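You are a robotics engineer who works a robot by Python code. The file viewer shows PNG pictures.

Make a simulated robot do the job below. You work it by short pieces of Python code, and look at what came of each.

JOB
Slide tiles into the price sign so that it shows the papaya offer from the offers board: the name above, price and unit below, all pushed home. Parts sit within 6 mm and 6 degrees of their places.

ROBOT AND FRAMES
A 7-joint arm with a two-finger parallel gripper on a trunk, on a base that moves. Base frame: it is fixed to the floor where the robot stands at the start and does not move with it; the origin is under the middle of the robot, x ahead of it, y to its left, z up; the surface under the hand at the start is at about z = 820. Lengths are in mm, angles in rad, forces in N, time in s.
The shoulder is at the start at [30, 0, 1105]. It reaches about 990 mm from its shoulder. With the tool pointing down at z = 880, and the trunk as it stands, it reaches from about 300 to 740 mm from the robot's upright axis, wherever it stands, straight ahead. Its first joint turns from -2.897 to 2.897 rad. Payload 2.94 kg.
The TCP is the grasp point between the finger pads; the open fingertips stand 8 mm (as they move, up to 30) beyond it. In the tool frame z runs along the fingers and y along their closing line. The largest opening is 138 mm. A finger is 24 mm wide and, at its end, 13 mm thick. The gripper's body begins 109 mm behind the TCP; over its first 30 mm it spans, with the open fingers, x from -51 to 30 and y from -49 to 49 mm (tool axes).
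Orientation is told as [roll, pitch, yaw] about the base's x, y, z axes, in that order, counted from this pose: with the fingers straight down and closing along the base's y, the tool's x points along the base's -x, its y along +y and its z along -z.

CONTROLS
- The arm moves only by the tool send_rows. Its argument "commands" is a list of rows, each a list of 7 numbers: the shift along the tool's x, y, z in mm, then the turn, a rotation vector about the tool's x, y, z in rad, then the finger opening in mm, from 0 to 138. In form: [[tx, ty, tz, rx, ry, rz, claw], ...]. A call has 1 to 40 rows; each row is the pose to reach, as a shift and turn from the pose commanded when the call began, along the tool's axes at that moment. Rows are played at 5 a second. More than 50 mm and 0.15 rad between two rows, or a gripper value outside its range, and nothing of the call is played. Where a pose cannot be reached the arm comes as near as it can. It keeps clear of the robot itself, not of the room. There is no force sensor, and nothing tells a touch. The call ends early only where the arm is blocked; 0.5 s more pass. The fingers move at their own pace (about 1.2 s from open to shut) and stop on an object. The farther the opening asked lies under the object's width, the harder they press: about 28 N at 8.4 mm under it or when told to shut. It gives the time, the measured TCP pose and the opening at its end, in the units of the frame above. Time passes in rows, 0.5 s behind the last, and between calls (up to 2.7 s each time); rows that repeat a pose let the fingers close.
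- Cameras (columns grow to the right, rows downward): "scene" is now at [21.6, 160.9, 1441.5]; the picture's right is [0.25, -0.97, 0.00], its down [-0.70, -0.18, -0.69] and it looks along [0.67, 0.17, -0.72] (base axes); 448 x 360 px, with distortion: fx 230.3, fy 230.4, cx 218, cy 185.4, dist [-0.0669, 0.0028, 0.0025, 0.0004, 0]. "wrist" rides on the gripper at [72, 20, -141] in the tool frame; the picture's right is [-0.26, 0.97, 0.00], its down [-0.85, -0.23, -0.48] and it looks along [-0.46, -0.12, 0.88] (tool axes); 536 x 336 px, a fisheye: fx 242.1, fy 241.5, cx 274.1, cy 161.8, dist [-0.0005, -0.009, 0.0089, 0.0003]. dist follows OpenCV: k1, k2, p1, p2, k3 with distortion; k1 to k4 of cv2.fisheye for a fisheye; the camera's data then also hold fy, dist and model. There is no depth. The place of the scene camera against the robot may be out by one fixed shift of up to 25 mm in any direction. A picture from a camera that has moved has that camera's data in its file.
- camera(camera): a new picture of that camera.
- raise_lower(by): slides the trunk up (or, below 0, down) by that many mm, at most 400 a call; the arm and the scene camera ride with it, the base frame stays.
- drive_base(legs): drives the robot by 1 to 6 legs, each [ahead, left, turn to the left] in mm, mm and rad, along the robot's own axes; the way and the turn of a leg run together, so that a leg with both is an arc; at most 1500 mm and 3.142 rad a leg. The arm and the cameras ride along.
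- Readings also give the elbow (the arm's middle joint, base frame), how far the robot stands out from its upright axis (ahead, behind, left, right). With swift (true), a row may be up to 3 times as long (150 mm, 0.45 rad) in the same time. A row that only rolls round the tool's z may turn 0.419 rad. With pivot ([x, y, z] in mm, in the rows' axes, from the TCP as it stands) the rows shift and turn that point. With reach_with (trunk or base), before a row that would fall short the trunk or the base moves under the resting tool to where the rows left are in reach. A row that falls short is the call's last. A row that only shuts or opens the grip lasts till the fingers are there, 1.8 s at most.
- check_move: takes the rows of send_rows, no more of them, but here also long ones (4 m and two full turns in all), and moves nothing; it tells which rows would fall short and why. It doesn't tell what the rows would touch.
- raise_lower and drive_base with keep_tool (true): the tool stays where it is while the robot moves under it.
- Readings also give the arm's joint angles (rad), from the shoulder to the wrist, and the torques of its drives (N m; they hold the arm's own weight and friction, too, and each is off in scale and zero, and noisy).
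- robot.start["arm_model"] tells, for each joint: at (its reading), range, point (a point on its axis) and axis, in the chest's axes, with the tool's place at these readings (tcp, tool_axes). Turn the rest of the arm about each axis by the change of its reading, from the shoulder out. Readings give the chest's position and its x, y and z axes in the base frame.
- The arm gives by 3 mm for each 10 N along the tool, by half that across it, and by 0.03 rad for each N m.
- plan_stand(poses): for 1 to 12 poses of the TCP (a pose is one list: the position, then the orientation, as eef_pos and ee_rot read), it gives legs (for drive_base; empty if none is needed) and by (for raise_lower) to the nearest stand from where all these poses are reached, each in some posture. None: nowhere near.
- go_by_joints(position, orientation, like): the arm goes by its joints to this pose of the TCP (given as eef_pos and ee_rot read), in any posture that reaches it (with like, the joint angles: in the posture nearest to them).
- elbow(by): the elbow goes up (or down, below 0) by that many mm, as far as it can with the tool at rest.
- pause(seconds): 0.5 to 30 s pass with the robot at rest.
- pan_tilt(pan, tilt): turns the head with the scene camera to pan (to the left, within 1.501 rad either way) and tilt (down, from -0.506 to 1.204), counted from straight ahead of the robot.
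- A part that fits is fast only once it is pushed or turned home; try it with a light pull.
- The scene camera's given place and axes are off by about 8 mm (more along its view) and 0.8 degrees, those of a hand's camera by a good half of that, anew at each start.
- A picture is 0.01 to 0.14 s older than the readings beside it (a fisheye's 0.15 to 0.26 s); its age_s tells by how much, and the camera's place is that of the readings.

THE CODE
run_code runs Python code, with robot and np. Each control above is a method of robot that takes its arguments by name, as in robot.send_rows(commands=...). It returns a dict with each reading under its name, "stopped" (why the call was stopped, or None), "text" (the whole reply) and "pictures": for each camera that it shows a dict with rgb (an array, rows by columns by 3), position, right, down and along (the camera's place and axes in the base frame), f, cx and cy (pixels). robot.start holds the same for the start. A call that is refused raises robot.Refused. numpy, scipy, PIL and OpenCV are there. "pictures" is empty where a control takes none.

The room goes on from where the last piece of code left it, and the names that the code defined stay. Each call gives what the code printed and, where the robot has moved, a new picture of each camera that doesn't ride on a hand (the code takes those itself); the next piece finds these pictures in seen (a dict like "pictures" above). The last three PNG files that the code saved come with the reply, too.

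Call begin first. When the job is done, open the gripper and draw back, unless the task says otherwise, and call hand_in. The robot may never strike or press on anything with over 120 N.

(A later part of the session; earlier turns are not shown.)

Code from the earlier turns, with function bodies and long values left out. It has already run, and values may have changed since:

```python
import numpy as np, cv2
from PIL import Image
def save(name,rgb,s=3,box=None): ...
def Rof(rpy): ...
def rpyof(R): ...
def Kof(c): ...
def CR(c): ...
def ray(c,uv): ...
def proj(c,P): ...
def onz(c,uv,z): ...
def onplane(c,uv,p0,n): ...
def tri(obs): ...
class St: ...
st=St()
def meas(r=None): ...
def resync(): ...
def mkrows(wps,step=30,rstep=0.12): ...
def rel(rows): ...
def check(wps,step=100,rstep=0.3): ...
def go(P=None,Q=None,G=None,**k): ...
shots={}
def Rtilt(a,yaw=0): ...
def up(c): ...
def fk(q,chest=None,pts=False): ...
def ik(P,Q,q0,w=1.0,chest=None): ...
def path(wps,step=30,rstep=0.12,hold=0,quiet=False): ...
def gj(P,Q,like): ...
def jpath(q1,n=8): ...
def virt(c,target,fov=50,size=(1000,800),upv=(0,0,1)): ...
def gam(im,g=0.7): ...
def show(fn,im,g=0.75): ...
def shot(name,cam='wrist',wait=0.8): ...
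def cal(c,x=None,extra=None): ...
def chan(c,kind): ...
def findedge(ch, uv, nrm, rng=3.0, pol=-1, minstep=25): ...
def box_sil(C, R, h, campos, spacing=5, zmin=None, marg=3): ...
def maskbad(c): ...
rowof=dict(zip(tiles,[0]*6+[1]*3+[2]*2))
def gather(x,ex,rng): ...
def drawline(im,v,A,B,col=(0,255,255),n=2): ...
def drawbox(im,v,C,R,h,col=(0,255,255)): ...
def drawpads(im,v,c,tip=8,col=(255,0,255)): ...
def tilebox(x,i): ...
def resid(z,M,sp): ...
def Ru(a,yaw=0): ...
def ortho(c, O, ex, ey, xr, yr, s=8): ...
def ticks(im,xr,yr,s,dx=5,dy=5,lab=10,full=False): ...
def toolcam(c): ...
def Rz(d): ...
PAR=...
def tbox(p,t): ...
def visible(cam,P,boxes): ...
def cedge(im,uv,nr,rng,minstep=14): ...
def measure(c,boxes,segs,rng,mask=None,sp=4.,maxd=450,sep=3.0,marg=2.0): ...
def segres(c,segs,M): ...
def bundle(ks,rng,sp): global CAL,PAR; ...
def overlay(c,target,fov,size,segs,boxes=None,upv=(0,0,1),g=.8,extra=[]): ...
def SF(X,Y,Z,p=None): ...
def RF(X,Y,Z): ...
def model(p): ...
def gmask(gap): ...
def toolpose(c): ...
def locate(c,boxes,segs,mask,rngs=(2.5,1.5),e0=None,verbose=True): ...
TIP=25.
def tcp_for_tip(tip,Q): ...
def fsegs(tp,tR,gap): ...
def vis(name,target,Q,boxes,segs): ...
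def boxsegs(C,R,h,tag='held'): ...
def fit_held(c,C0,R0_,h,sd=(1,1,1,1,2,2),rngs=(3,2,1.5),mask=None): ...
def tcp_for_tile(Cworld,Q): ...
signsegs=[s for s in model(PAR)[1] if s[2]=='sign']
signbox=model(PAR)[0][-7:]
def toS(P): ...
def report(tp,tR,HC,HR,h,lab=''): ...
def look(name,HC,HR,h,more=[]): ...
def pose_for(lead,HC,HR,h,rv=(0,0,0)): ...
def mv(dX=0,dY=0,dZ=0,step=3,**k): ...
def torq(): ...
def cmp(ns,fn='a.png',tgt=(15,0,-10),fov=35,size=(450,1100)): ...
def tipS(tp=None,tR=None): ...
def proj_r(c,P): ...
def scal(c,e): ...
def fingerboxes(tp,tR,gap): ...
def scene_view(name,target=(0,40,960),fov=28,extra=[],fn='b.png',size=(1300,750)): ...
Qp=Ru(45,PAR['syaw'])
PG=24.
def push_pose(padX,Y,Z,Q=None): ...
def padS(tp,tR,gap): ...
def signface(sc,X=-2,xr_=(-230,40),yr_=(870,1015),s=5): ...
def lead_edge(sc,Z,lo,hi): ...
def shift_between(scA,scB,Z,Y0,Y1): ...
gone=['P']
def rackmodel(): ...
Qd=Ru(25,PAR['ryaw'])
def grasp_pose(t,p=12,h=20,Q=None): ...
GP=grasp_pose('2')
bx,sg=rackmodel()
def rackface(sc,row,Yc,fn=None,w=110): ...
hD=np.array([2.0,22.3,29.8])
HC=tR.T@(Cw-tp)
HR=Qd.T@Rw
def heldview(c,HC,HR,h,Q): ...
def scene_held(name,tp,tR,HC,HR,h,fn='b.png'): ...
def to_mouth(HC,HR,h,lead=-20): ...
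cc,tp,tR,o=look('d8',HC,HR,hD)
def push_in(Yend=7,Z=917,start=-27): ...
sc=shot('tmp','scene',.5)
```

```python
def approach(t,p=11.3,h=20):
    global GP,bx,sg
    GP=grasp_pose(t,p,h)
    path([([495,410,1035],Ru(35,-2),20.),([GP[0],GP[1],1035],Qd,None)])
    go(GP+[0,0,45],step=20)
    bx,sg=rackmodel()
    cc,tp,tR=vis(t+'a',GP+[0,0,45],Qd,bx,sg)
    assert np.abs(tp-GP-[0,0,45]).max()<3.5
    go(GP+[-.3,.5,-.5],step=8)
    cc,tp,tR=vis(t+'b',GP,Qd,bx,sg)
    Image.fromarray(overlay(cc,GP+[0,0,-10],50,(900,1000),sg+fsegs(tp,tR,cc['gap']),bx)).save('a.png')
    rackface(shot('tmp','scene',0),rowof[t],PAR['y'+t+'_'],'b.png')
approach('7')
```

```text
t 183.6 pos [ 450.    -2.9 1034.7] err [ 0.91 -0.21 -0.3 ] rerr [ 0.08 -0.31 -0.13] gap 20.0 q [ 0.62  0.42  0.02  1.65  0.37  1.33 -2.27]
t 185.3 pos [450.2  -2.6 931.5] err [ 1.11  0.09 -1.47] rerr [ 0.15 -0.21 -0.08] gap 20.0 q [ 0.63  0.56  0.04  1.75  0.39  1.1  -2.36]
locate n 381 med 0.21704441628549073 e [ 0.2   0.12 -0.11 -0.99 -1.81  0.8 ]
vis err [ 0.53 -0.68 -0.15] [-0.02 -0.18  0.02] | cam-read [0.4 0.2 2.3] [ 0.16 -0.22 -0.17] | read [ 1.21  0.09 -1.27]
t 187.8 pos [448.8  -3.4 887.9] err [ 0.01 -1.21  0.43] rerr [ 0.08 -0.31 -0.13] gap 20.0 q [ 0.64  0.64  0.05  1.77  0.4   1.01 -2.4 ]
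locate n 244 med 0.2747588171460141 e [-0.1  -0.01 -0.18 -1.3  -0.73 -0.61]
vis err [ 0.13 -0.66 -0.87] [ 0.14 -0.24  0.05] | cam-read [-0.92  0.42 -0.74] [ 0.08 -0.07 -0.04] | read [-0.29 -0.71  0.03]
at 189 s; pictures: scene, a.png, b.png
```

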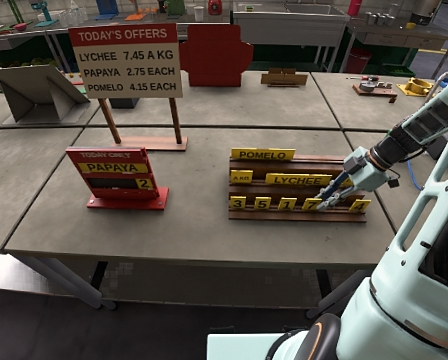

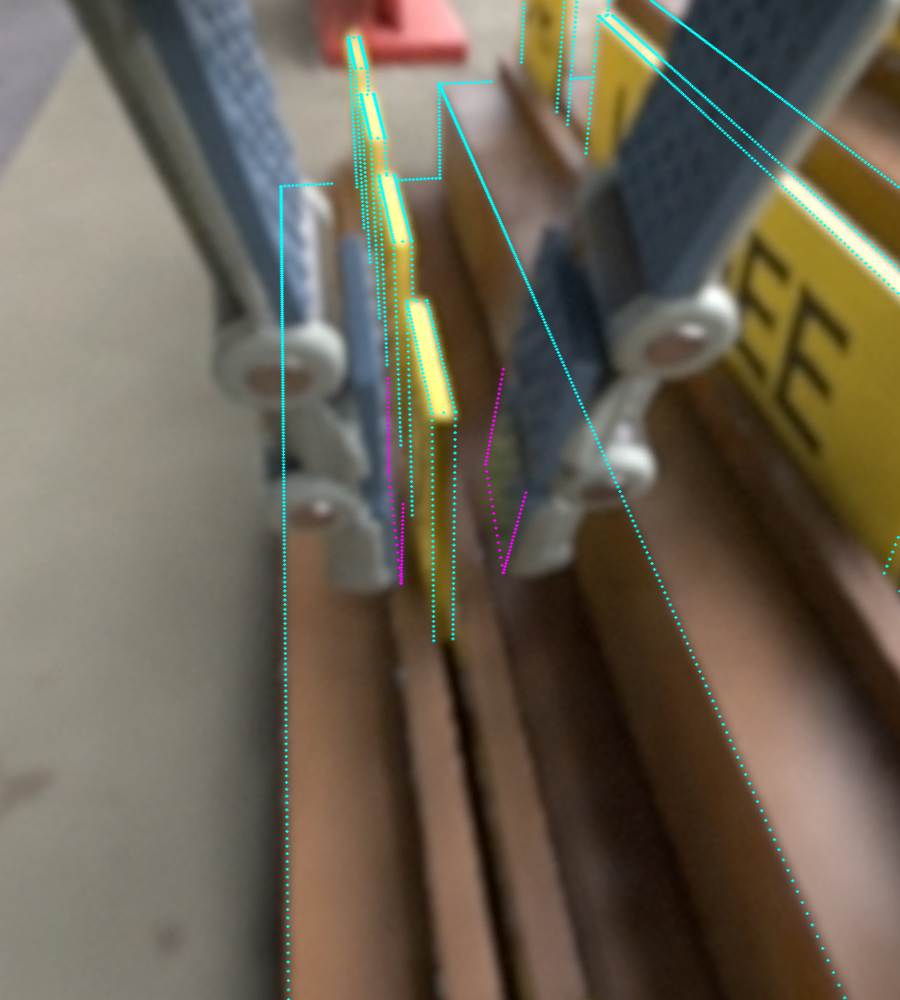

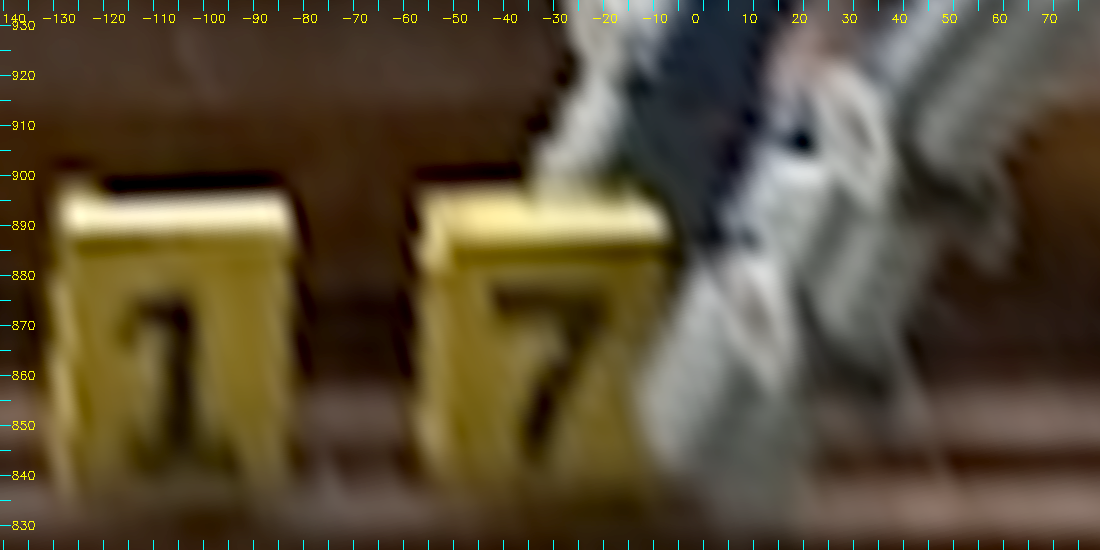

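```python
def grab(t,h):
    global HC,HR
    go(G=11.);go(G=0.,hold=2)
    cc,tp,tR=vis(t+'c',GP,Qd,bx,sg)
    c=shots[t+'c'];tp=(2*tp+c['tp']+toolpose(cal(c))[0])/4
    Cw,Rw,_=tbox(PAR,t);Rw=Rz(PAR['ryaw'])
    HC=Qd.T@(Cw-tp);print('HC',HC);HC[1]=0;HR=Qd.T@Rw
    go(st.p+[0,0,18],step=5);go(st.p+[0,0,60],step=15);gone.append(t)
    c=shot(t+'d');print('gap',c['gap']);assert 3<c['gap']<5.5
    Image.fromarray(np.hstack([heldview(shots[t+'c'],HC,HR,h,Qd),heldview(c,HC,HR,h,Qd)])).save('c.png')
def before_mouth(t,h):
    to_mouth(HC,HR,h,-20)
    P_,Q_=pose_for((.2,-6,911.2),HC,HR,h);go(P_,Q_,step=4);torq()
    cc,tp,tR,o=look(t+'e',HC,HR,h)
    held=(tp+tR@HC,tR@HR,h)
    Image.fromarray(overlay(cc,SF(0,0,900),35,(700,1000),signsegs+boxsegs(*held),signbox+[held])).save('a.png')
    scene_held(t+'s',*meas(),HC,HR,h)
grab('7',hD);before_mouth('7',hD)
```

```text
t 189.1 pos [448.9  -3.4 888. ] err [ 0.11 -1.21  0.53] rerr [ 0.08 -0.31 -0.13] gap 10.7 q [ 0.64  0.64  0.05  1.77  0.41  1.01 -2.4 ]
t 190.3 pos [448.9  -3.4 887.9] err [ 0.11 -1.21  0.43] rerr [ 0.08 -0.31 -0.13] gap 3.9 q [ 0.64  0.64  0.05  1.77  0.41  1.01 -2.4 ]
locate n 210 med 0.23792912246738254 e [-0.22 -0.02 -0.16 -1.19 -0.94 -0.67]
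vis err [ 0.2  -0.61 -0.81] [ 0.26 -0.27  0.02] | cam-read [-0.83  0.42 -0.84] [ 0.08 -0.07 -0.04] | read [-0.19 -0.71  0.03]
HC [-17.91  -0.14  38.28]
t 192.2 pos [447.   -3.7 907.1] err [-1.79 -1.51  1.63] rerr [-0.03 -0.21 -0.08] gap 3.9 q [ 0.64  0.61  0.05  1.77  0.4   1.04 -2.38]
t 193.4 pos [449.5  -1.7 966.4] err [0.71 0.49 0.93] rerr [-0.03 -0.21 -0.08] gap 3.9 q [ 0.64  0.51  0.05  1.73  0.38  1.17 -2.32]
gap 3.9
t 199.2 pos [493.7 402.  938.6] err [-0.33 -1.36 -0.53] rerr [-0.03 -0.21 -0.28] gap 3.9 q [-0.02  0.51  0.3   1.85  0.43  0.7  -1.57]
t 200.3 pos [495.5 433.  938.8] err [ 0.19 -0.33 -0.33] rerr [-0.02  0.   -0.18] gap 3.9 q [-0.08  0.53  0.3   1.81  0.41  0.69 -1.5 ]
t 201.4 pos [496.9 446.6 939.5] err [ 1.09 -0.72  1.17] rerr [-0.02 -0.1  -0.23] gap 3.9 q [-0.11  0.54  0.29  1.79  0.4   0.69 -1.47]
torq [-0.48, -13.7, 2.14, -4.52, 0.62, -0.22, -0.01]
locate n 28 med 0.16153986466467307 e [ 0.03 -0.11  0.03 -0.51 -0.94  0.44]
read lead centre XYZ [  1.41  -7.01 912.42] rot [ 0.15 -0.05 -0.15] tail [  1.29 -51.6  912.3 ]
cam  lead centre XYZ [  0.61  -7.2  911.95] rot [ 0.14  0.   -0.16] tail [  0.49 -51.8  911.84]
vis  lead centre XYZ [  1.35  -7.66 910.71] rot [ 0.09 -0.03 -0.26] tail [  1.15 -52.26 910.65]
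at 202 s; pictures: scene, c.png, a.png, b.png
```

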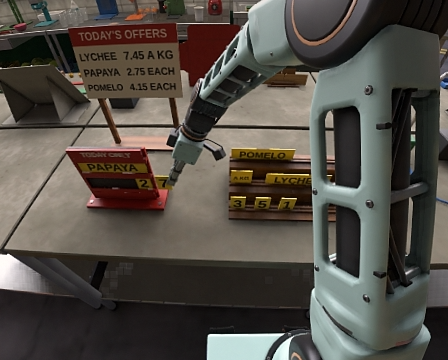

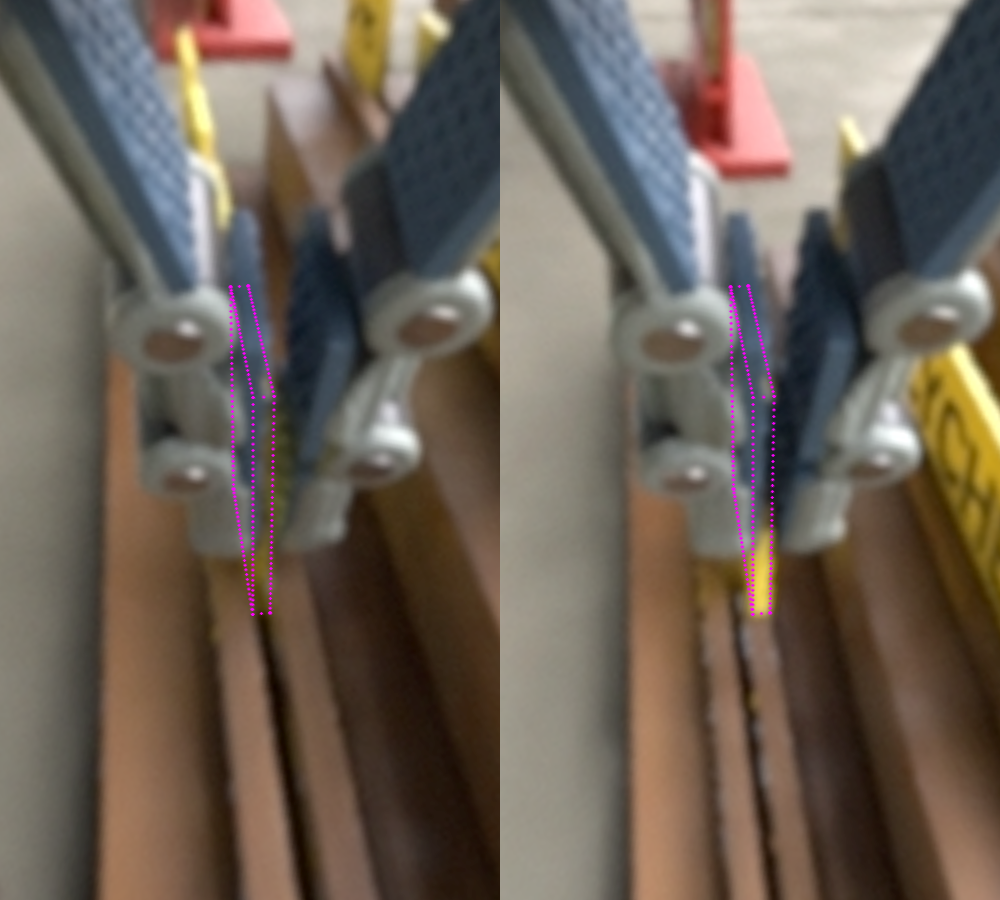

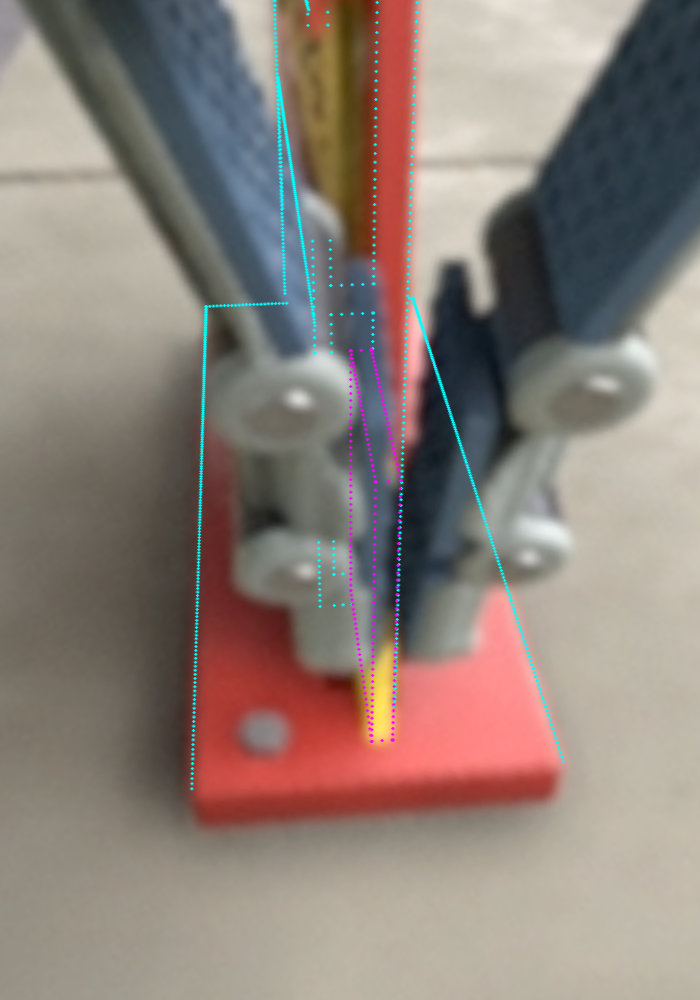

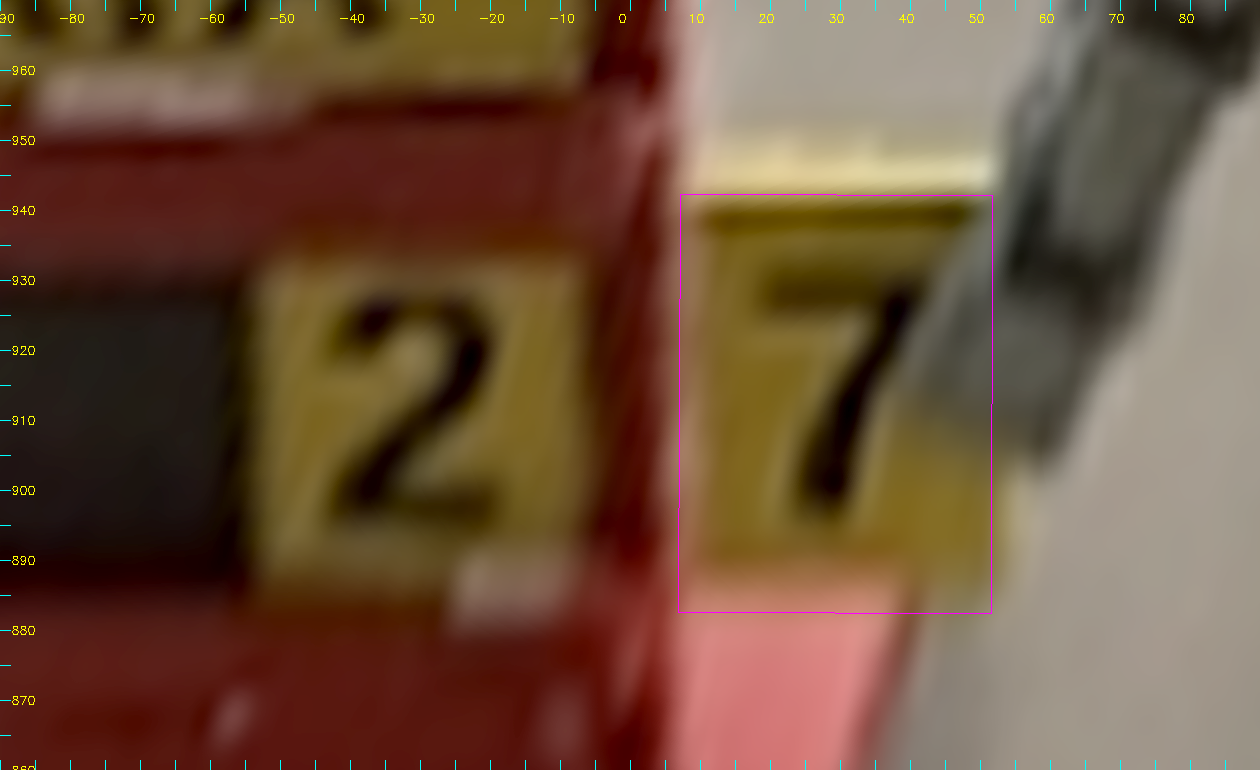

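```python
def slide_in(t,h,dX,dZ):
    mv(dX,6.5,dZ,step=2);torq();mv(0,6,0,step=2);torq()
    assert abs(toS(meas()[0])[1]-toS(st.p)[1])<3
    rem=-0.8-toS(st.p+st.R@[-12,0,TIP])[1];print('rem',rem)
    n=int(np.ceil(rem/13))
    for i in range(n):
        mv(0,rem/n,0,step=3);torq()
        assert abs(toS(meas()[0])[1]-toS(st.p)[1])<3.2
    cc,tp,tR,o=look(t+'f',HC,HR,h);tipS()
    scene_held(t+'s2',*meas(),HC,HR,h)
slide_in('7',hD,-.7,-.3)
```

```text
t 203.5 pos [496.5 452.7 938.8] err [ 1.12 -1.14  0.77] rerr [ 0.15 -0.06 -0.15] gap 3.9 q [-0.13  0.55  0.3   1.79  0.4   0.68 -1.45]
torq [-0.28, -13.9, 2.89, -4.42, 0.75, -0.18, -0.04]
t 204.6 pos [495.7 460.2 938.8] err [0.06 0.36 0.77] rerr [ 0.15  0.05 -0.1 ] gap 3.9 q [-0.14  0.55  0.29  1.78  0.39  0.68 -1.44]
torq [-0.84, -13.6, 2.78, -4.76, 0.56, -0.23, 0.05]
rem 25.966326273537117
t 205.9 pos [496.4 472.5 937.8] err [ 0.21 -0.31 -0.23] rerr [ 0.15 -0.06 -0.15] gap 3.9 q [-0.17  0.56  0.29  1.76  0.39  0.68 -1.41]
torq [-0.61, -14.34, 2.79, -4.55, 0.69, 0.0, -0.03]
t 207.1 pos [497.3 486.4 938.2] err [0.55 0.62 0.17] rerr [ 0.15 -0.06 -0.15] gap 3.9 q [-0.2   0.58  0.29  1.74  0.38  0.68 -1.38]
torq [-0.54, -13.95, 2.47, -4.79, 0.58, -0.06, -0.03]
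locate n 61 med 0.15294145537631604 e [ 0.03 -0.21  0.08 -0.53 -1.4   2.71]
read lead centre XYZ [  0.11  32.78 911.02] rot [ 0.15 -0.05 -0.15] tail [ -0.   -11.82 910.9 ]
cam  lead centre XYZ [ -0.59  32.93 911.94] rot [ 0.18  0.08 -0.05] tail [ -0.64 -11.67 911.8 ]
vis  lead centre XYZ [  0.73  33.93 908.93] rot [ 0.11  0.03 -0.26] tail [  0.52 -10.67 908.84]
tip upper/lead corner [  0.02  -0.52 920.47] lower corner [ -0.03 -22.24 910.27]
at 208 s; pictures: scene, b.png
```

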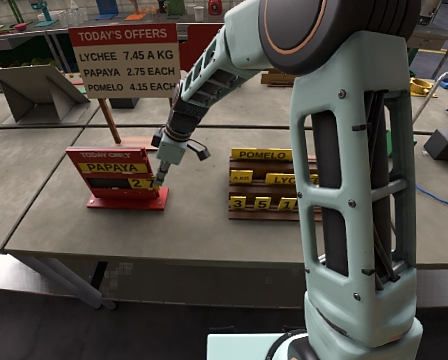

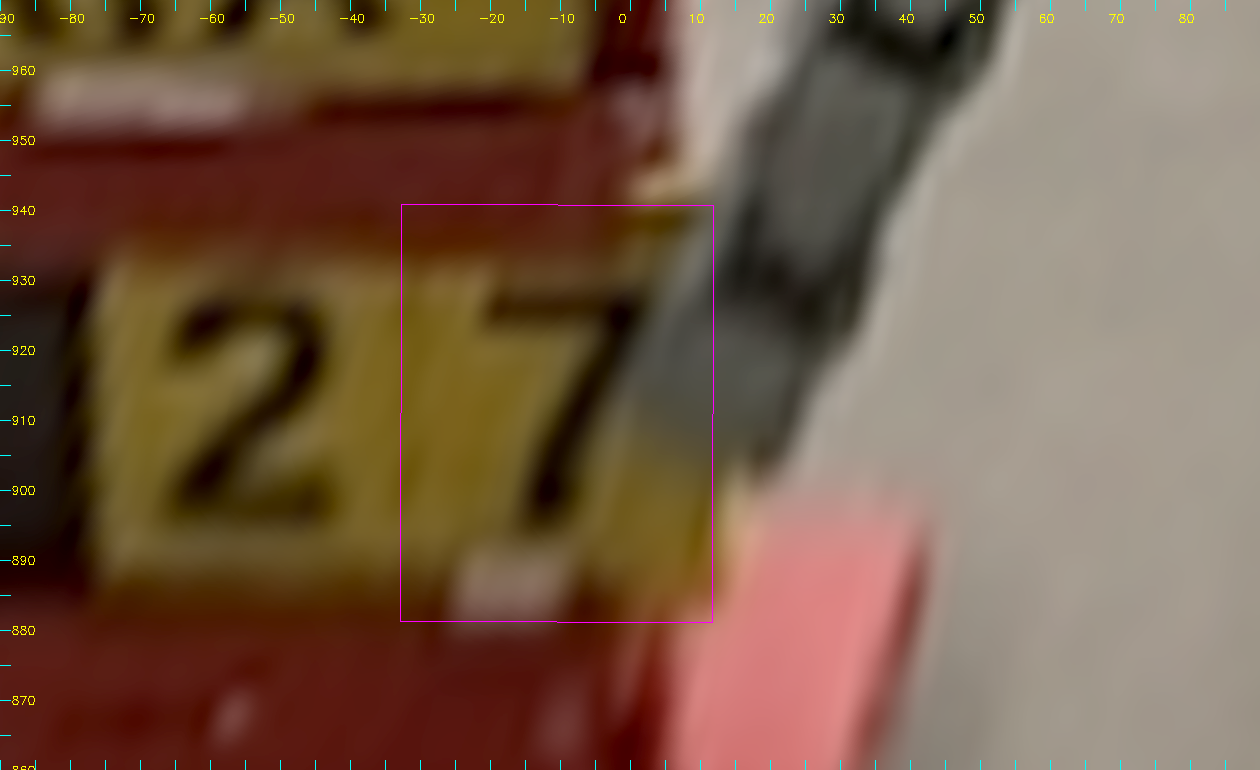

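```python
def release():
    go(G=10.,hold=1);go(G=24.);mv(0,-30,0,step=8)
release()
s1=shot('tmp','scene',.5)
push_in()
s2=shot('tmp','scene',.5);Image.fromarray(np.vstack([signface(s_,yr_=(870,960)) for s_ in(s1,s2)])).save('c.png')
approach('5')
```

```text
t 208.5 pos [497.3 486.  938.1] err [0.55 0.22 0.07] rerr [ 0.15 -0.06 -0.15] gap 10.0 q [-0.2   0.58  0.29  1.74  0.38  0.68 -1.38]
t 209.1 pos [497.2 486.  938.1] err [0.45 0.22 0.07] rerr [ 0.15 -0.06 -0.15] gap 24.2 q [-0.2   0.58  0.29  1.74  0.38  0.68 -1.38]
t 210.4 pos [494.2 455.3 938.2] err [-1.27 -0.51  0.17] rerr [ 0.26 -0.06 -0.15] gap 24.2 q [-0.12  0.55  0.3   1.79  0.39  0.68 -1.44]
t 211.9 pos [510.2 453.6 925.1] err [ 0.28 -0.67 -1.09] rerr [ 0.02 -0.24 -0.02] gap 24.2 q [ 0.25  0.72  0.59  1.85  0.74  0.6  -1.97]
front pad lead corner [  2.36 -27.65 915.87]
t 213.7 pos [511.7 477.1 927.6] err [ 0.8  -0.15  1.41] rerr [ 0.03 -0.12 -0.02] gap 24.2 q [ 0.2   0.73  0.59  1.83  0.74  0.58 -1.93]
torq [-0.35, -13.42, 5.65, -3.82, 0.81, 0.54, 0.04]
front pad lead corner [  2.84  -4.11 918.4 ]
t 214.9 pos [510.9 489.  925.2] err [-0.16  0.75 -0.99] rerr [ 0.03 -0.12 -0.02] gap 24.2 q [ 0.18  0.73  0.59  1.82  0.74  0.56 -1.91]
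torq [-0.71, -13.59, 6.12, -3.91, 0.94, 0.53, -0.01]
front pad lead corner [  1.53   7.75 916.  ]
t 216.7 pos [509.8 445.  929.9] err [ 0.53 -1.29  0.71] rerr [ 0.03 -0.12 -0.02] gap 24.2 q [ 0.28  0.71  0.59  1.86  0.73  0.61 -1.97]
t 220.2 pos [ 454.2  146.7 1035.8] err [-0.57  0.15  0.8 ] rerr [ 0.32 -0.06  0.05] gap 19.9 q [ 0.57  0.28  0.3   1.87  0.38  1.14 -2.  ]
t 221.9 pos [455.  146.8 933.2] err [0.23 0.25 0.23] rerr [ 0.09 -0.06  0.05] gap 19.9 q [ 0.56  0.45  0.3   1.98  0.39  0.88 -2.09]
locate n 366 med 0.16631786178054206 e [ 0.06  0.11 -0.04 -1.02 -1.21  0.95]
vis err [-0.35 -0.85 -0.78] [ 0.04 -0.02  0.08] | cam-read [-0.81 -0.62  0.97] [ 0.08 -0.08 -0.03] | read [0.23 0.15 0.33]
t 224.2 pos [455.1 146.7 887.9] err [ 0.63 -0.35  0.43] rerr [ 0.15 -0.01 -0.04] gap 19.9 q [ 0.54  0.54  0.27  2.    0.41  0.78 -2.14]
locate n 322 med 0.15913328077903163 e [ 0.04  0.05 -0.12 -1.31 -1.22  0.96]
vis err [ 0.29  0.23 -0.47] [ 0.08 -0.    0.08] | cam-read [-0.64  0.54  1.29] [ 0.12  0.05 -0.03] | read [0.23 0.15 0.13]
at 225 s; pictures: scene, c.png, a.png, b.png
```

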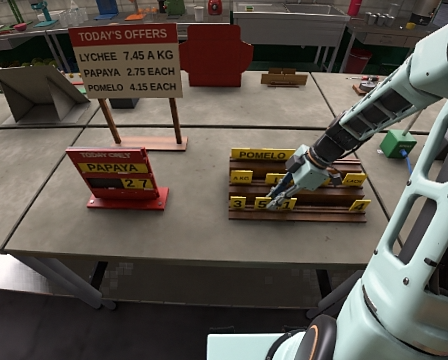

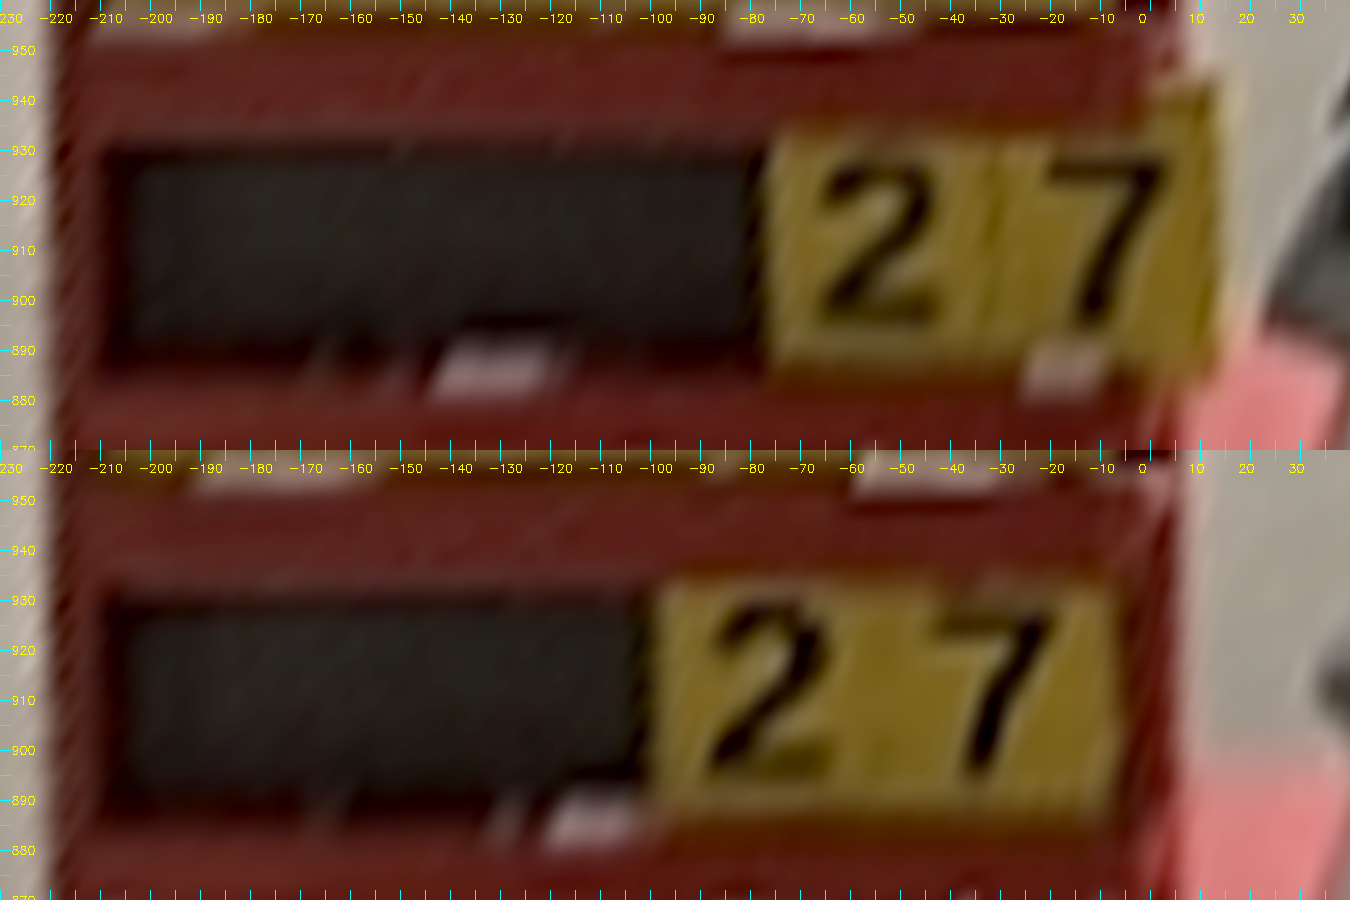

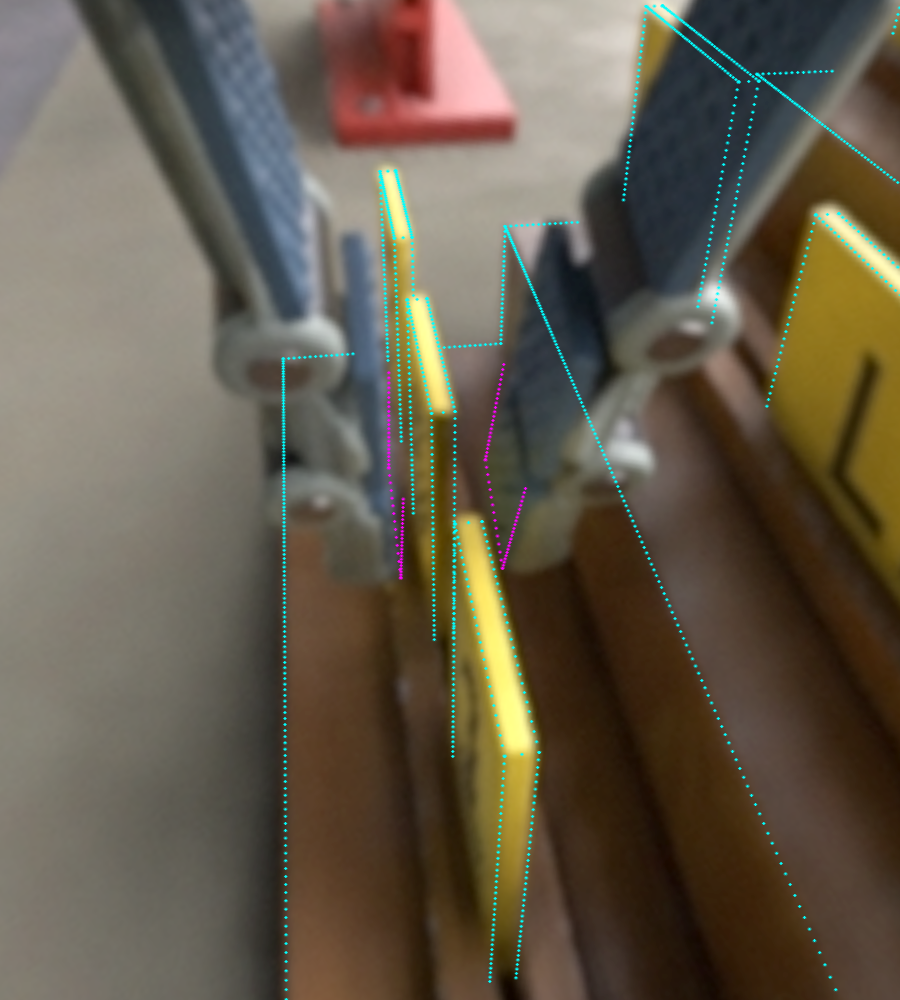

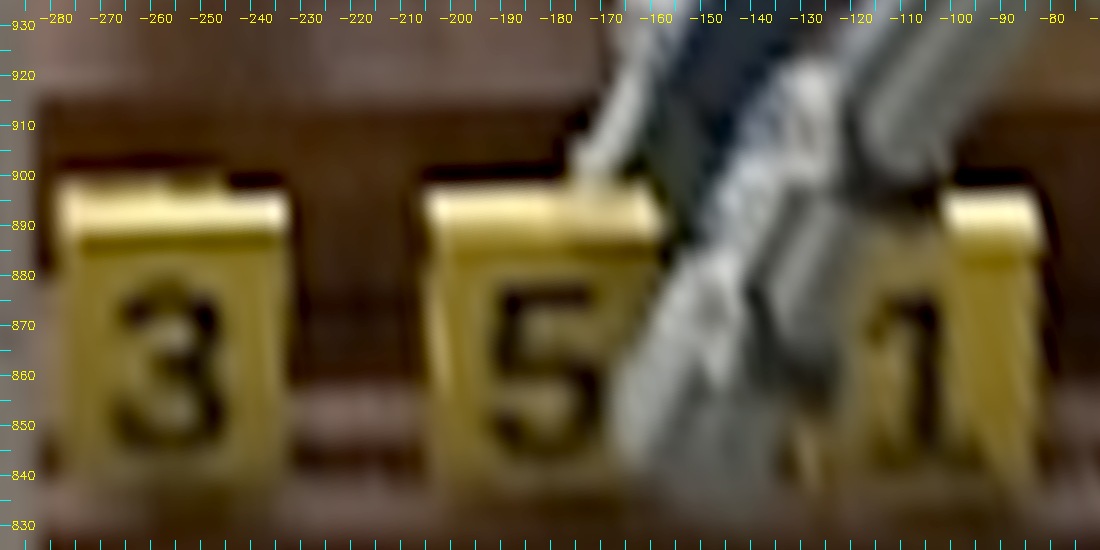

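```python
grab('5',hD);before_mouth('5',hD)
```

```text
t 225.6 pos [455.1 146.7 888.1] err [ 0.63 -0.35  0.63] rerr [-0.02  0.   -0.04] gap 11.1 q [ 0.54  0.54  0.27  2.    0.41  0.78 -2.14]
t 226.8 pos [455.1 146.7 888.1] err [ 0.63 -0.35  0.63] rerr [-0.02 -0.05  0.05] gap 4.0 q [ 0.54  0.54  0.27  2.    0.41  0.78 -2.14]
locate n 317 med 0.12255437333952722 e [ 0.06  0.04 -0.09 -1.39 -1.28  0.82]
vis err [ 0.34  0.01 -0.51] [0.05 0.02 0.06] | cam-read [-0.64  0.53  1.28] [ 0.11  0.05 -0.03] | read [0.33 0.15 0.13]
HC [-17.1    0.09  38.68]
t 228.7 pos [456.3 146.4 905.9] err [ 1.83 -0.65  0.43] rerr [-0.02 -0.05  0.05] gap 4.0 q [ 0.54  0.5   0.27  1.99  0.4   0.82 -2.12]
t 230.1 pos [455.2 147.4 966.1] err [0.73 0.35 0.63] rerr [ 0.04 -0.   -0.04] gap 4.0 q [ 0.54  0.39  0.28  1.95  0.39  0.96 -2.06]
gap 4.0
t 234.7 pos [494.5 402.8 937.9] err [ 0.44 -1.12 -1.93] rerr [ 0.04 -0.05  0.31] gap 4.0 q [ 0.08  0.53  0.43  1.85  0.32  0.69 -1.49]
t 235.8 pos [495.7 433.7 939.2] err [ 0.37 -0.19 -0.63] rerr [-0.02 -0.05 -0.21] gap 4.0 q [ 0.    0.55  0.41  1.81  0.3   0.68 -1.41]
t 236.9 pos [495.6 448.2 939.6] err [-0.23  0.32  0.57] rerr [-0.07  0.06 -0.1 ] gap 4.0 q [-0.03  0.56  0.41  1.79  0.3   0.67 -1.38]
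torq [-0.38, -13.08, 3.65, -4.76, 0.73, -0.15, -0.05]
locate n 29 med 0.08902012458692407 e [ 0.02 -0.05  0.03  0.01 -0.6   2.14]
read lead centre XYZ [  0.02  -5.63 911.8 ] rot [-0.08  0.05 -0.1 ] tail [ -0.06 -50.23 911.86]
cam  lead centre XYZ [  0.29  -5.95 912.59] rot [-0.04  0.   -0.15] tail [  0.17 -50.55 912.62]
vis  lead centre XYZ [  0.58  -4.69 910.73] rot [-0.06  0.   -0.2 ] tail [  0.42 -49.29 910.78]
at 238 s; pictures: scene, c.png, a.png, b.png
```

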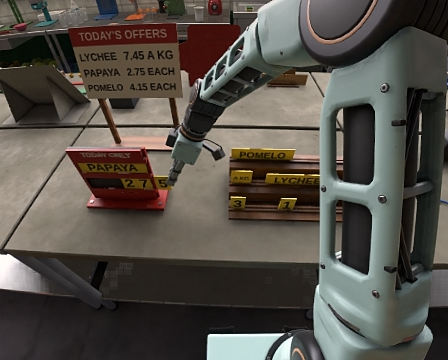

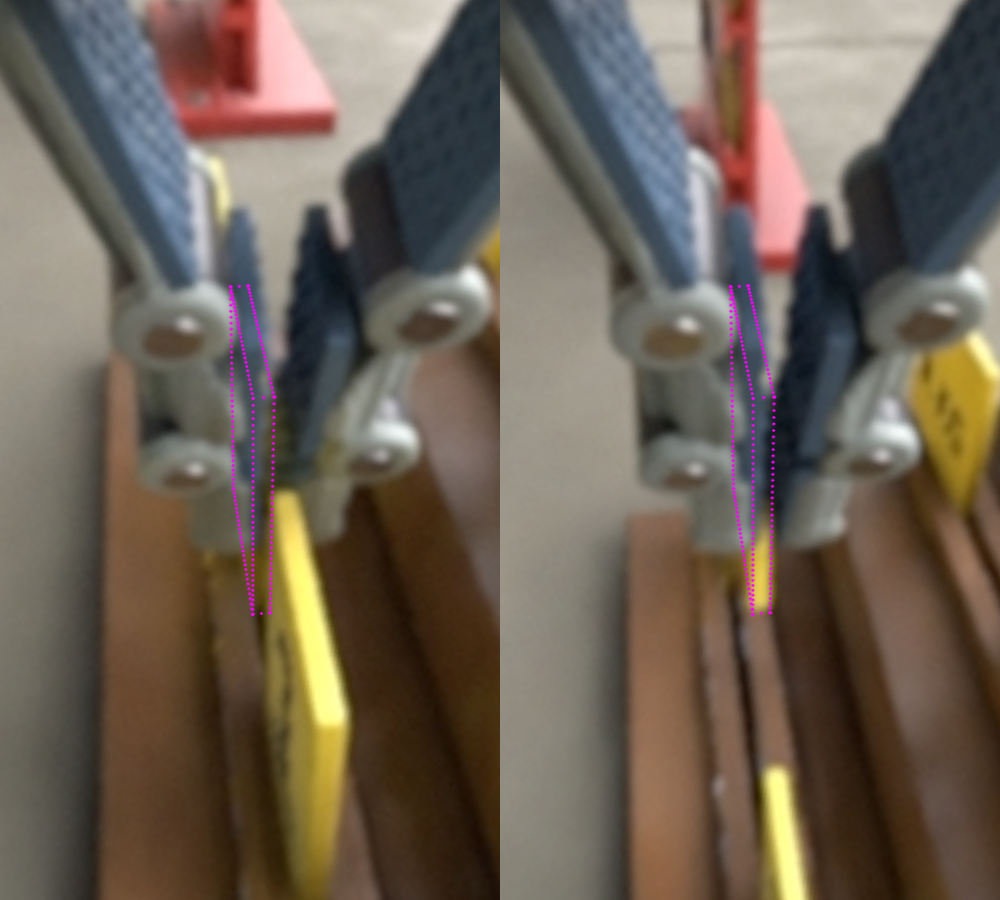

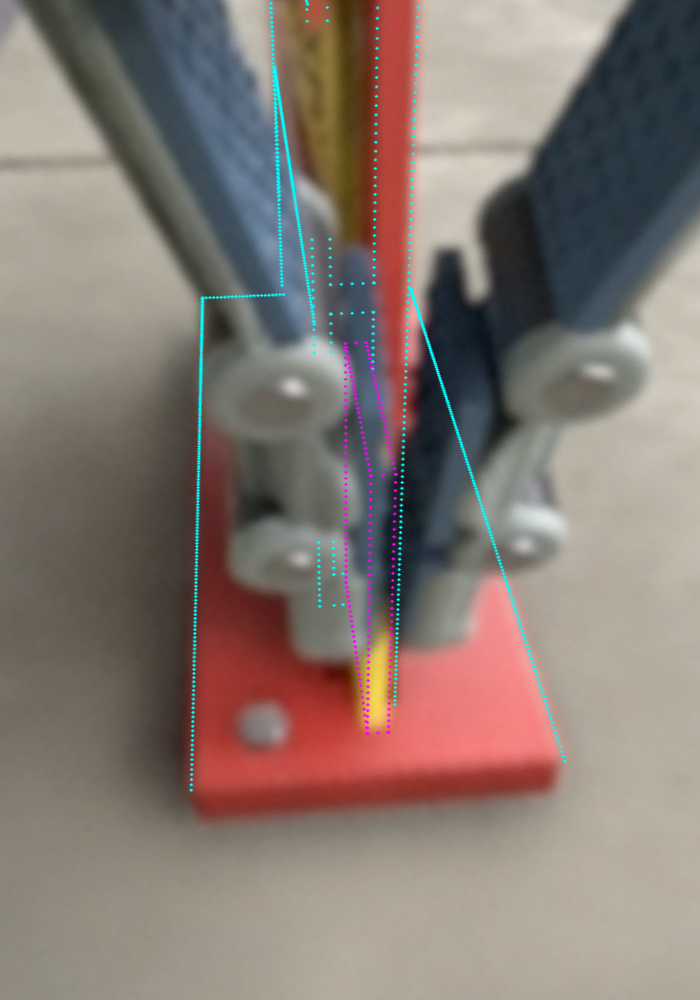

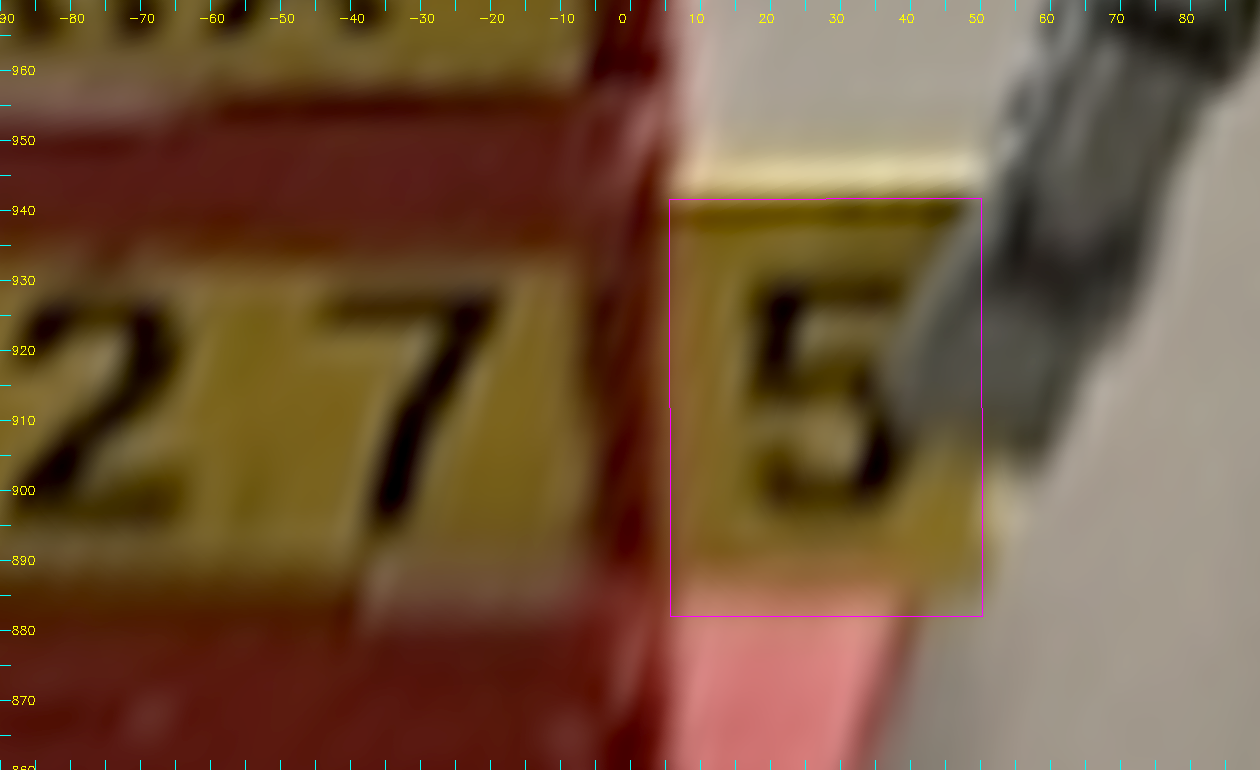

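```python
slide_in('5',hD,0.1,-.5)
```

```text
t 238.9 pos [497.5 455.2 937.4] err [ 1.29  0.83 -1.13] rerr [-0.07  0.06 -0.1 ] gap 4.0 q [-0.04  0.57  0.41  1.78  0.29  0.67 -1.37]
torq [-0.15, -13.35, 3.42, -4.69, 0.65, -0.17, -0.07]
t 239.7 pos [497.3 460.2 938.6] err [ 0.84 -0.17  0.07] rerr [-0.07  0.06 -0.1 ] gap 4.0 q [-0.06  0.57  0.41  1.77  0.29  0.67 -1.35]
torq [-0.12, -13.54, 3.62, -4.53, 0.73, -0.32, -0.06]
rem 25.403842987201788
t 241.0 pos [496.6 472.9 938.6] err [-0.4  -0.16  0.07] rerr [-0.07  0.06 -0.1 ] gap 4.0 q [-0.09  0.58  0.4   1.76  0.28  0.66 -1.32]
torq [-0.6, -13.63, 3.43, -4.65, 0.65, -0.34, -0.01]
t 242.1 pos [498.3 484.1 938.1] err [ 0.75 -1.65 -0.43] rerr [-0.07  0.06  0.01] gap 4.0 q [-0.11  0.59  0.4   1.74  0.27  0.67 -1.3 ]
torq [-0.4, -13.94, 2.99, -5.17, 0.51, -0.63, -0.02]
locate n 61 med 0.11398303060264939 e [ 0.01 -0.18  0.04 -0.65 -0.27  2.77]
read lead centre XYZ [  1.19  30.26 910.2 ] rot [-0.08  0.05  0.01] tail [  1.2  -14.34 910.26]
cam  lead centre XYZ [ -0.58  29.98 911.05] rot [-0.14  0.06 -0.03] tail [ -0.6  -14.62 911.16]
vis  lead centre XYZ [  1.02  31.69 908.95] rot [-0.19  0.   -0.19] tail [  0.87 -12.91 909.09]
tip upper/lead corner [  1.2   -2.43 920.49] lower corner [  1.2  -24.2  910.37]
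at 243 s; pictures: scene, b.png
```

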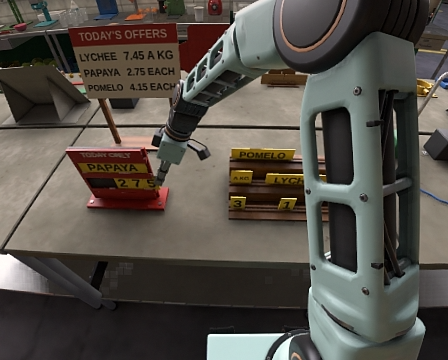

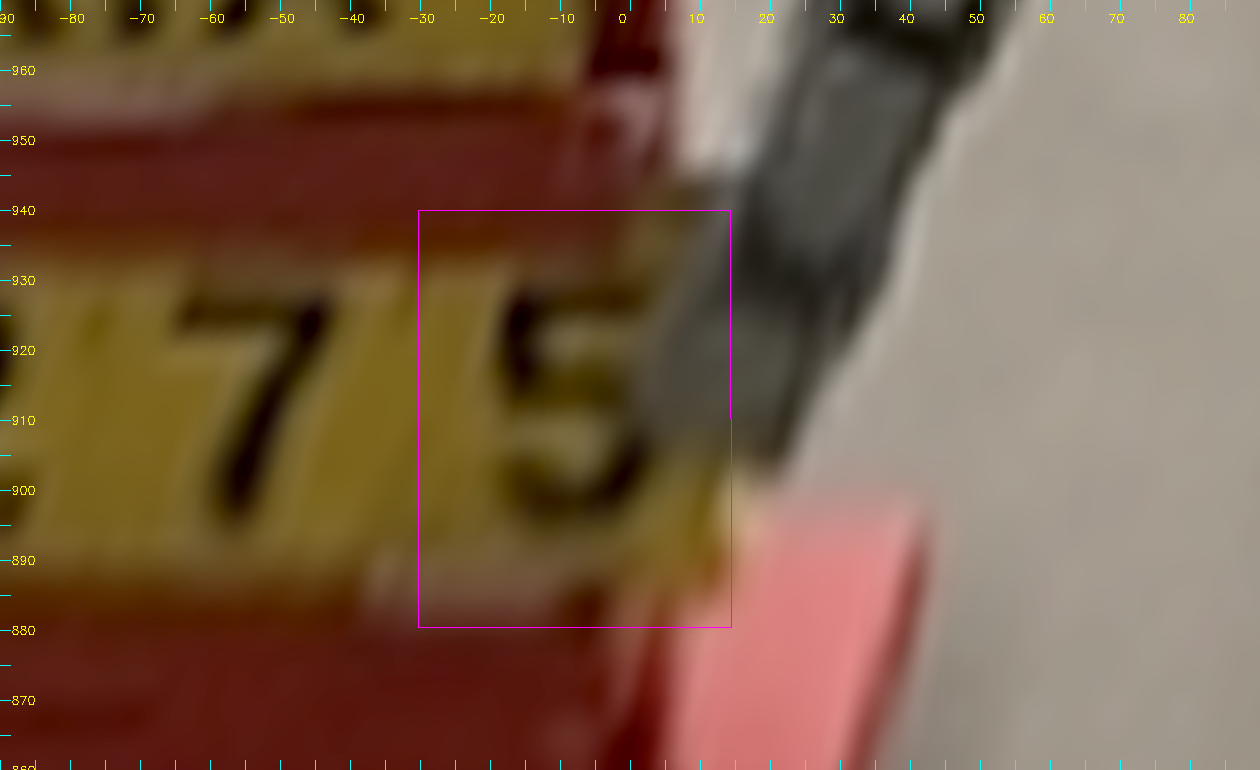

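```python
release()
s1=shot('tmp','scene',.5)
push_in()
s2=shot('tmp','scene',.5);Image.fromarray(np.vstack([signface(s_,yr_=(870,960)) for s_ in(s1,s2)])).save('c.png')
approach('E',p=16)
```

```text
t 243.6 pos [498.7 484.4 938.5] err [ 1.15 -1.35 -0.03] rerr [-0.07  0.06  0.01] gap 10.0 q [-0.11  0.59  0.4   1.73  0.27  0.67 -1.3 ]
t 244.1 pos [498.7 484.4 938.5] err [ 1.15 -1.35 -0.03] rerr [-0.07  0.06  0.01] gap 24.1 q [-0.11  0.59  0.4   1.73  0.27  0.67 -1.3 ]
t 245.3 pos [496.7 454.5 939.9] err [ 0.43 -1.27  1.37] rerr [-0.02  0.   -0.01] gap 24.1 q [-0.04  0.57  0.42  1.78  0.29  0.67 -1.37]
t 246.9 pos [510.1 454.5 927. ] err [0.18 0.23 0.81] rerr [-0.25  0.05  0.09] gap 24.1 q [ 0.33  0.76  0.7   1.85  0.59  0.56 -1.85]
front pad lead corner [  2.13 -26.82 917.7 ]
t 249.0 pos [511.3 475.8 926.3] err [ 0.4  -1.45  0.11] rerr [0.15 0.03 0.03] gap 24.1 q [ 0.29  0.78  0.71  1.83  0.59  0.53 -1.82]
torq [-0.64, -13.63, 7.47, -3.63, 0.97, 0.36, -0.01]
front pad lead corner [  2.45  -5.41 917.18]
t 250.0 pos [511.6 489.3 927.6] err [0.54 1.05 1.41] rerr [0.15 0.03 0.03] gap 24.1 q [ 0.26  0.78  0.7   1.81  0.59  0.52 -1.8 ]
torq [-0.57, -13.43, 7.24, -3.53, 0.94, 0.38, 0.01]
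front pad lead corner [  2.17   8.09 918.48]
t 251.6 pos [510.5 447.2 930.4] err [1.23 0.91 1.21] rerr [0.21 0.11 0.05] gap 24.1 q [ 0.37  0.76  0.72  1.86  0.58  0.56 -1.85]
t 257.8 pos [ 517.2 -148.8 1033.9] err [ 3.46  2.07 -1.1 ] rerr [ 0.04  0.1  -0.28] gap 20.1 q [ 0.87  0.89  0.32  0.88  0.11  1.65 -2.16]
t 259.1 pos [ 513.8 -150.6  972.3] err [ 0.06  0.27 -0.52] rerr [ 0.04  0.1  -0.28] gap 20.1 q [ 0.89  0.92  0.32  1.    0.1   1.51 -2.21]
locate n 218 med 0.2523987237355015 e [ 0.08  0.02  0.02 -0.39 -0.63 -0.66]
vis err [ 0.06  0.26 -0.18] [ 0.01  0.14 -0.13] | cam-read [0.07 1.36 0.15] [ 0.08  0.09 -0.14] | read [ 0.06  0.17 -0.12]
t 261.5 pos [ 513.9 -149.3  928.2] err [0.46 1.07 0.88] rerr [ 0.05  0.21 -0.23] gap 20.1 q [ 0.89  0.97  0.31  1.04  0.09  1.42 -2.23]
locate n 206 med 0.27941079215469117 e [ 0.03  0.1   0.04 -0.76  0.38  1.03]
vis err [0.08 1.04 0.2 ] [ 0.08  0.17 -0.18] | cam-read [-0.59  0.19  0.63] [ 0.07  0.07 -0.24] | read [0.26 1.67 0.78]
at 262 s; pictures: scene, c.png, a.png, b.png
```

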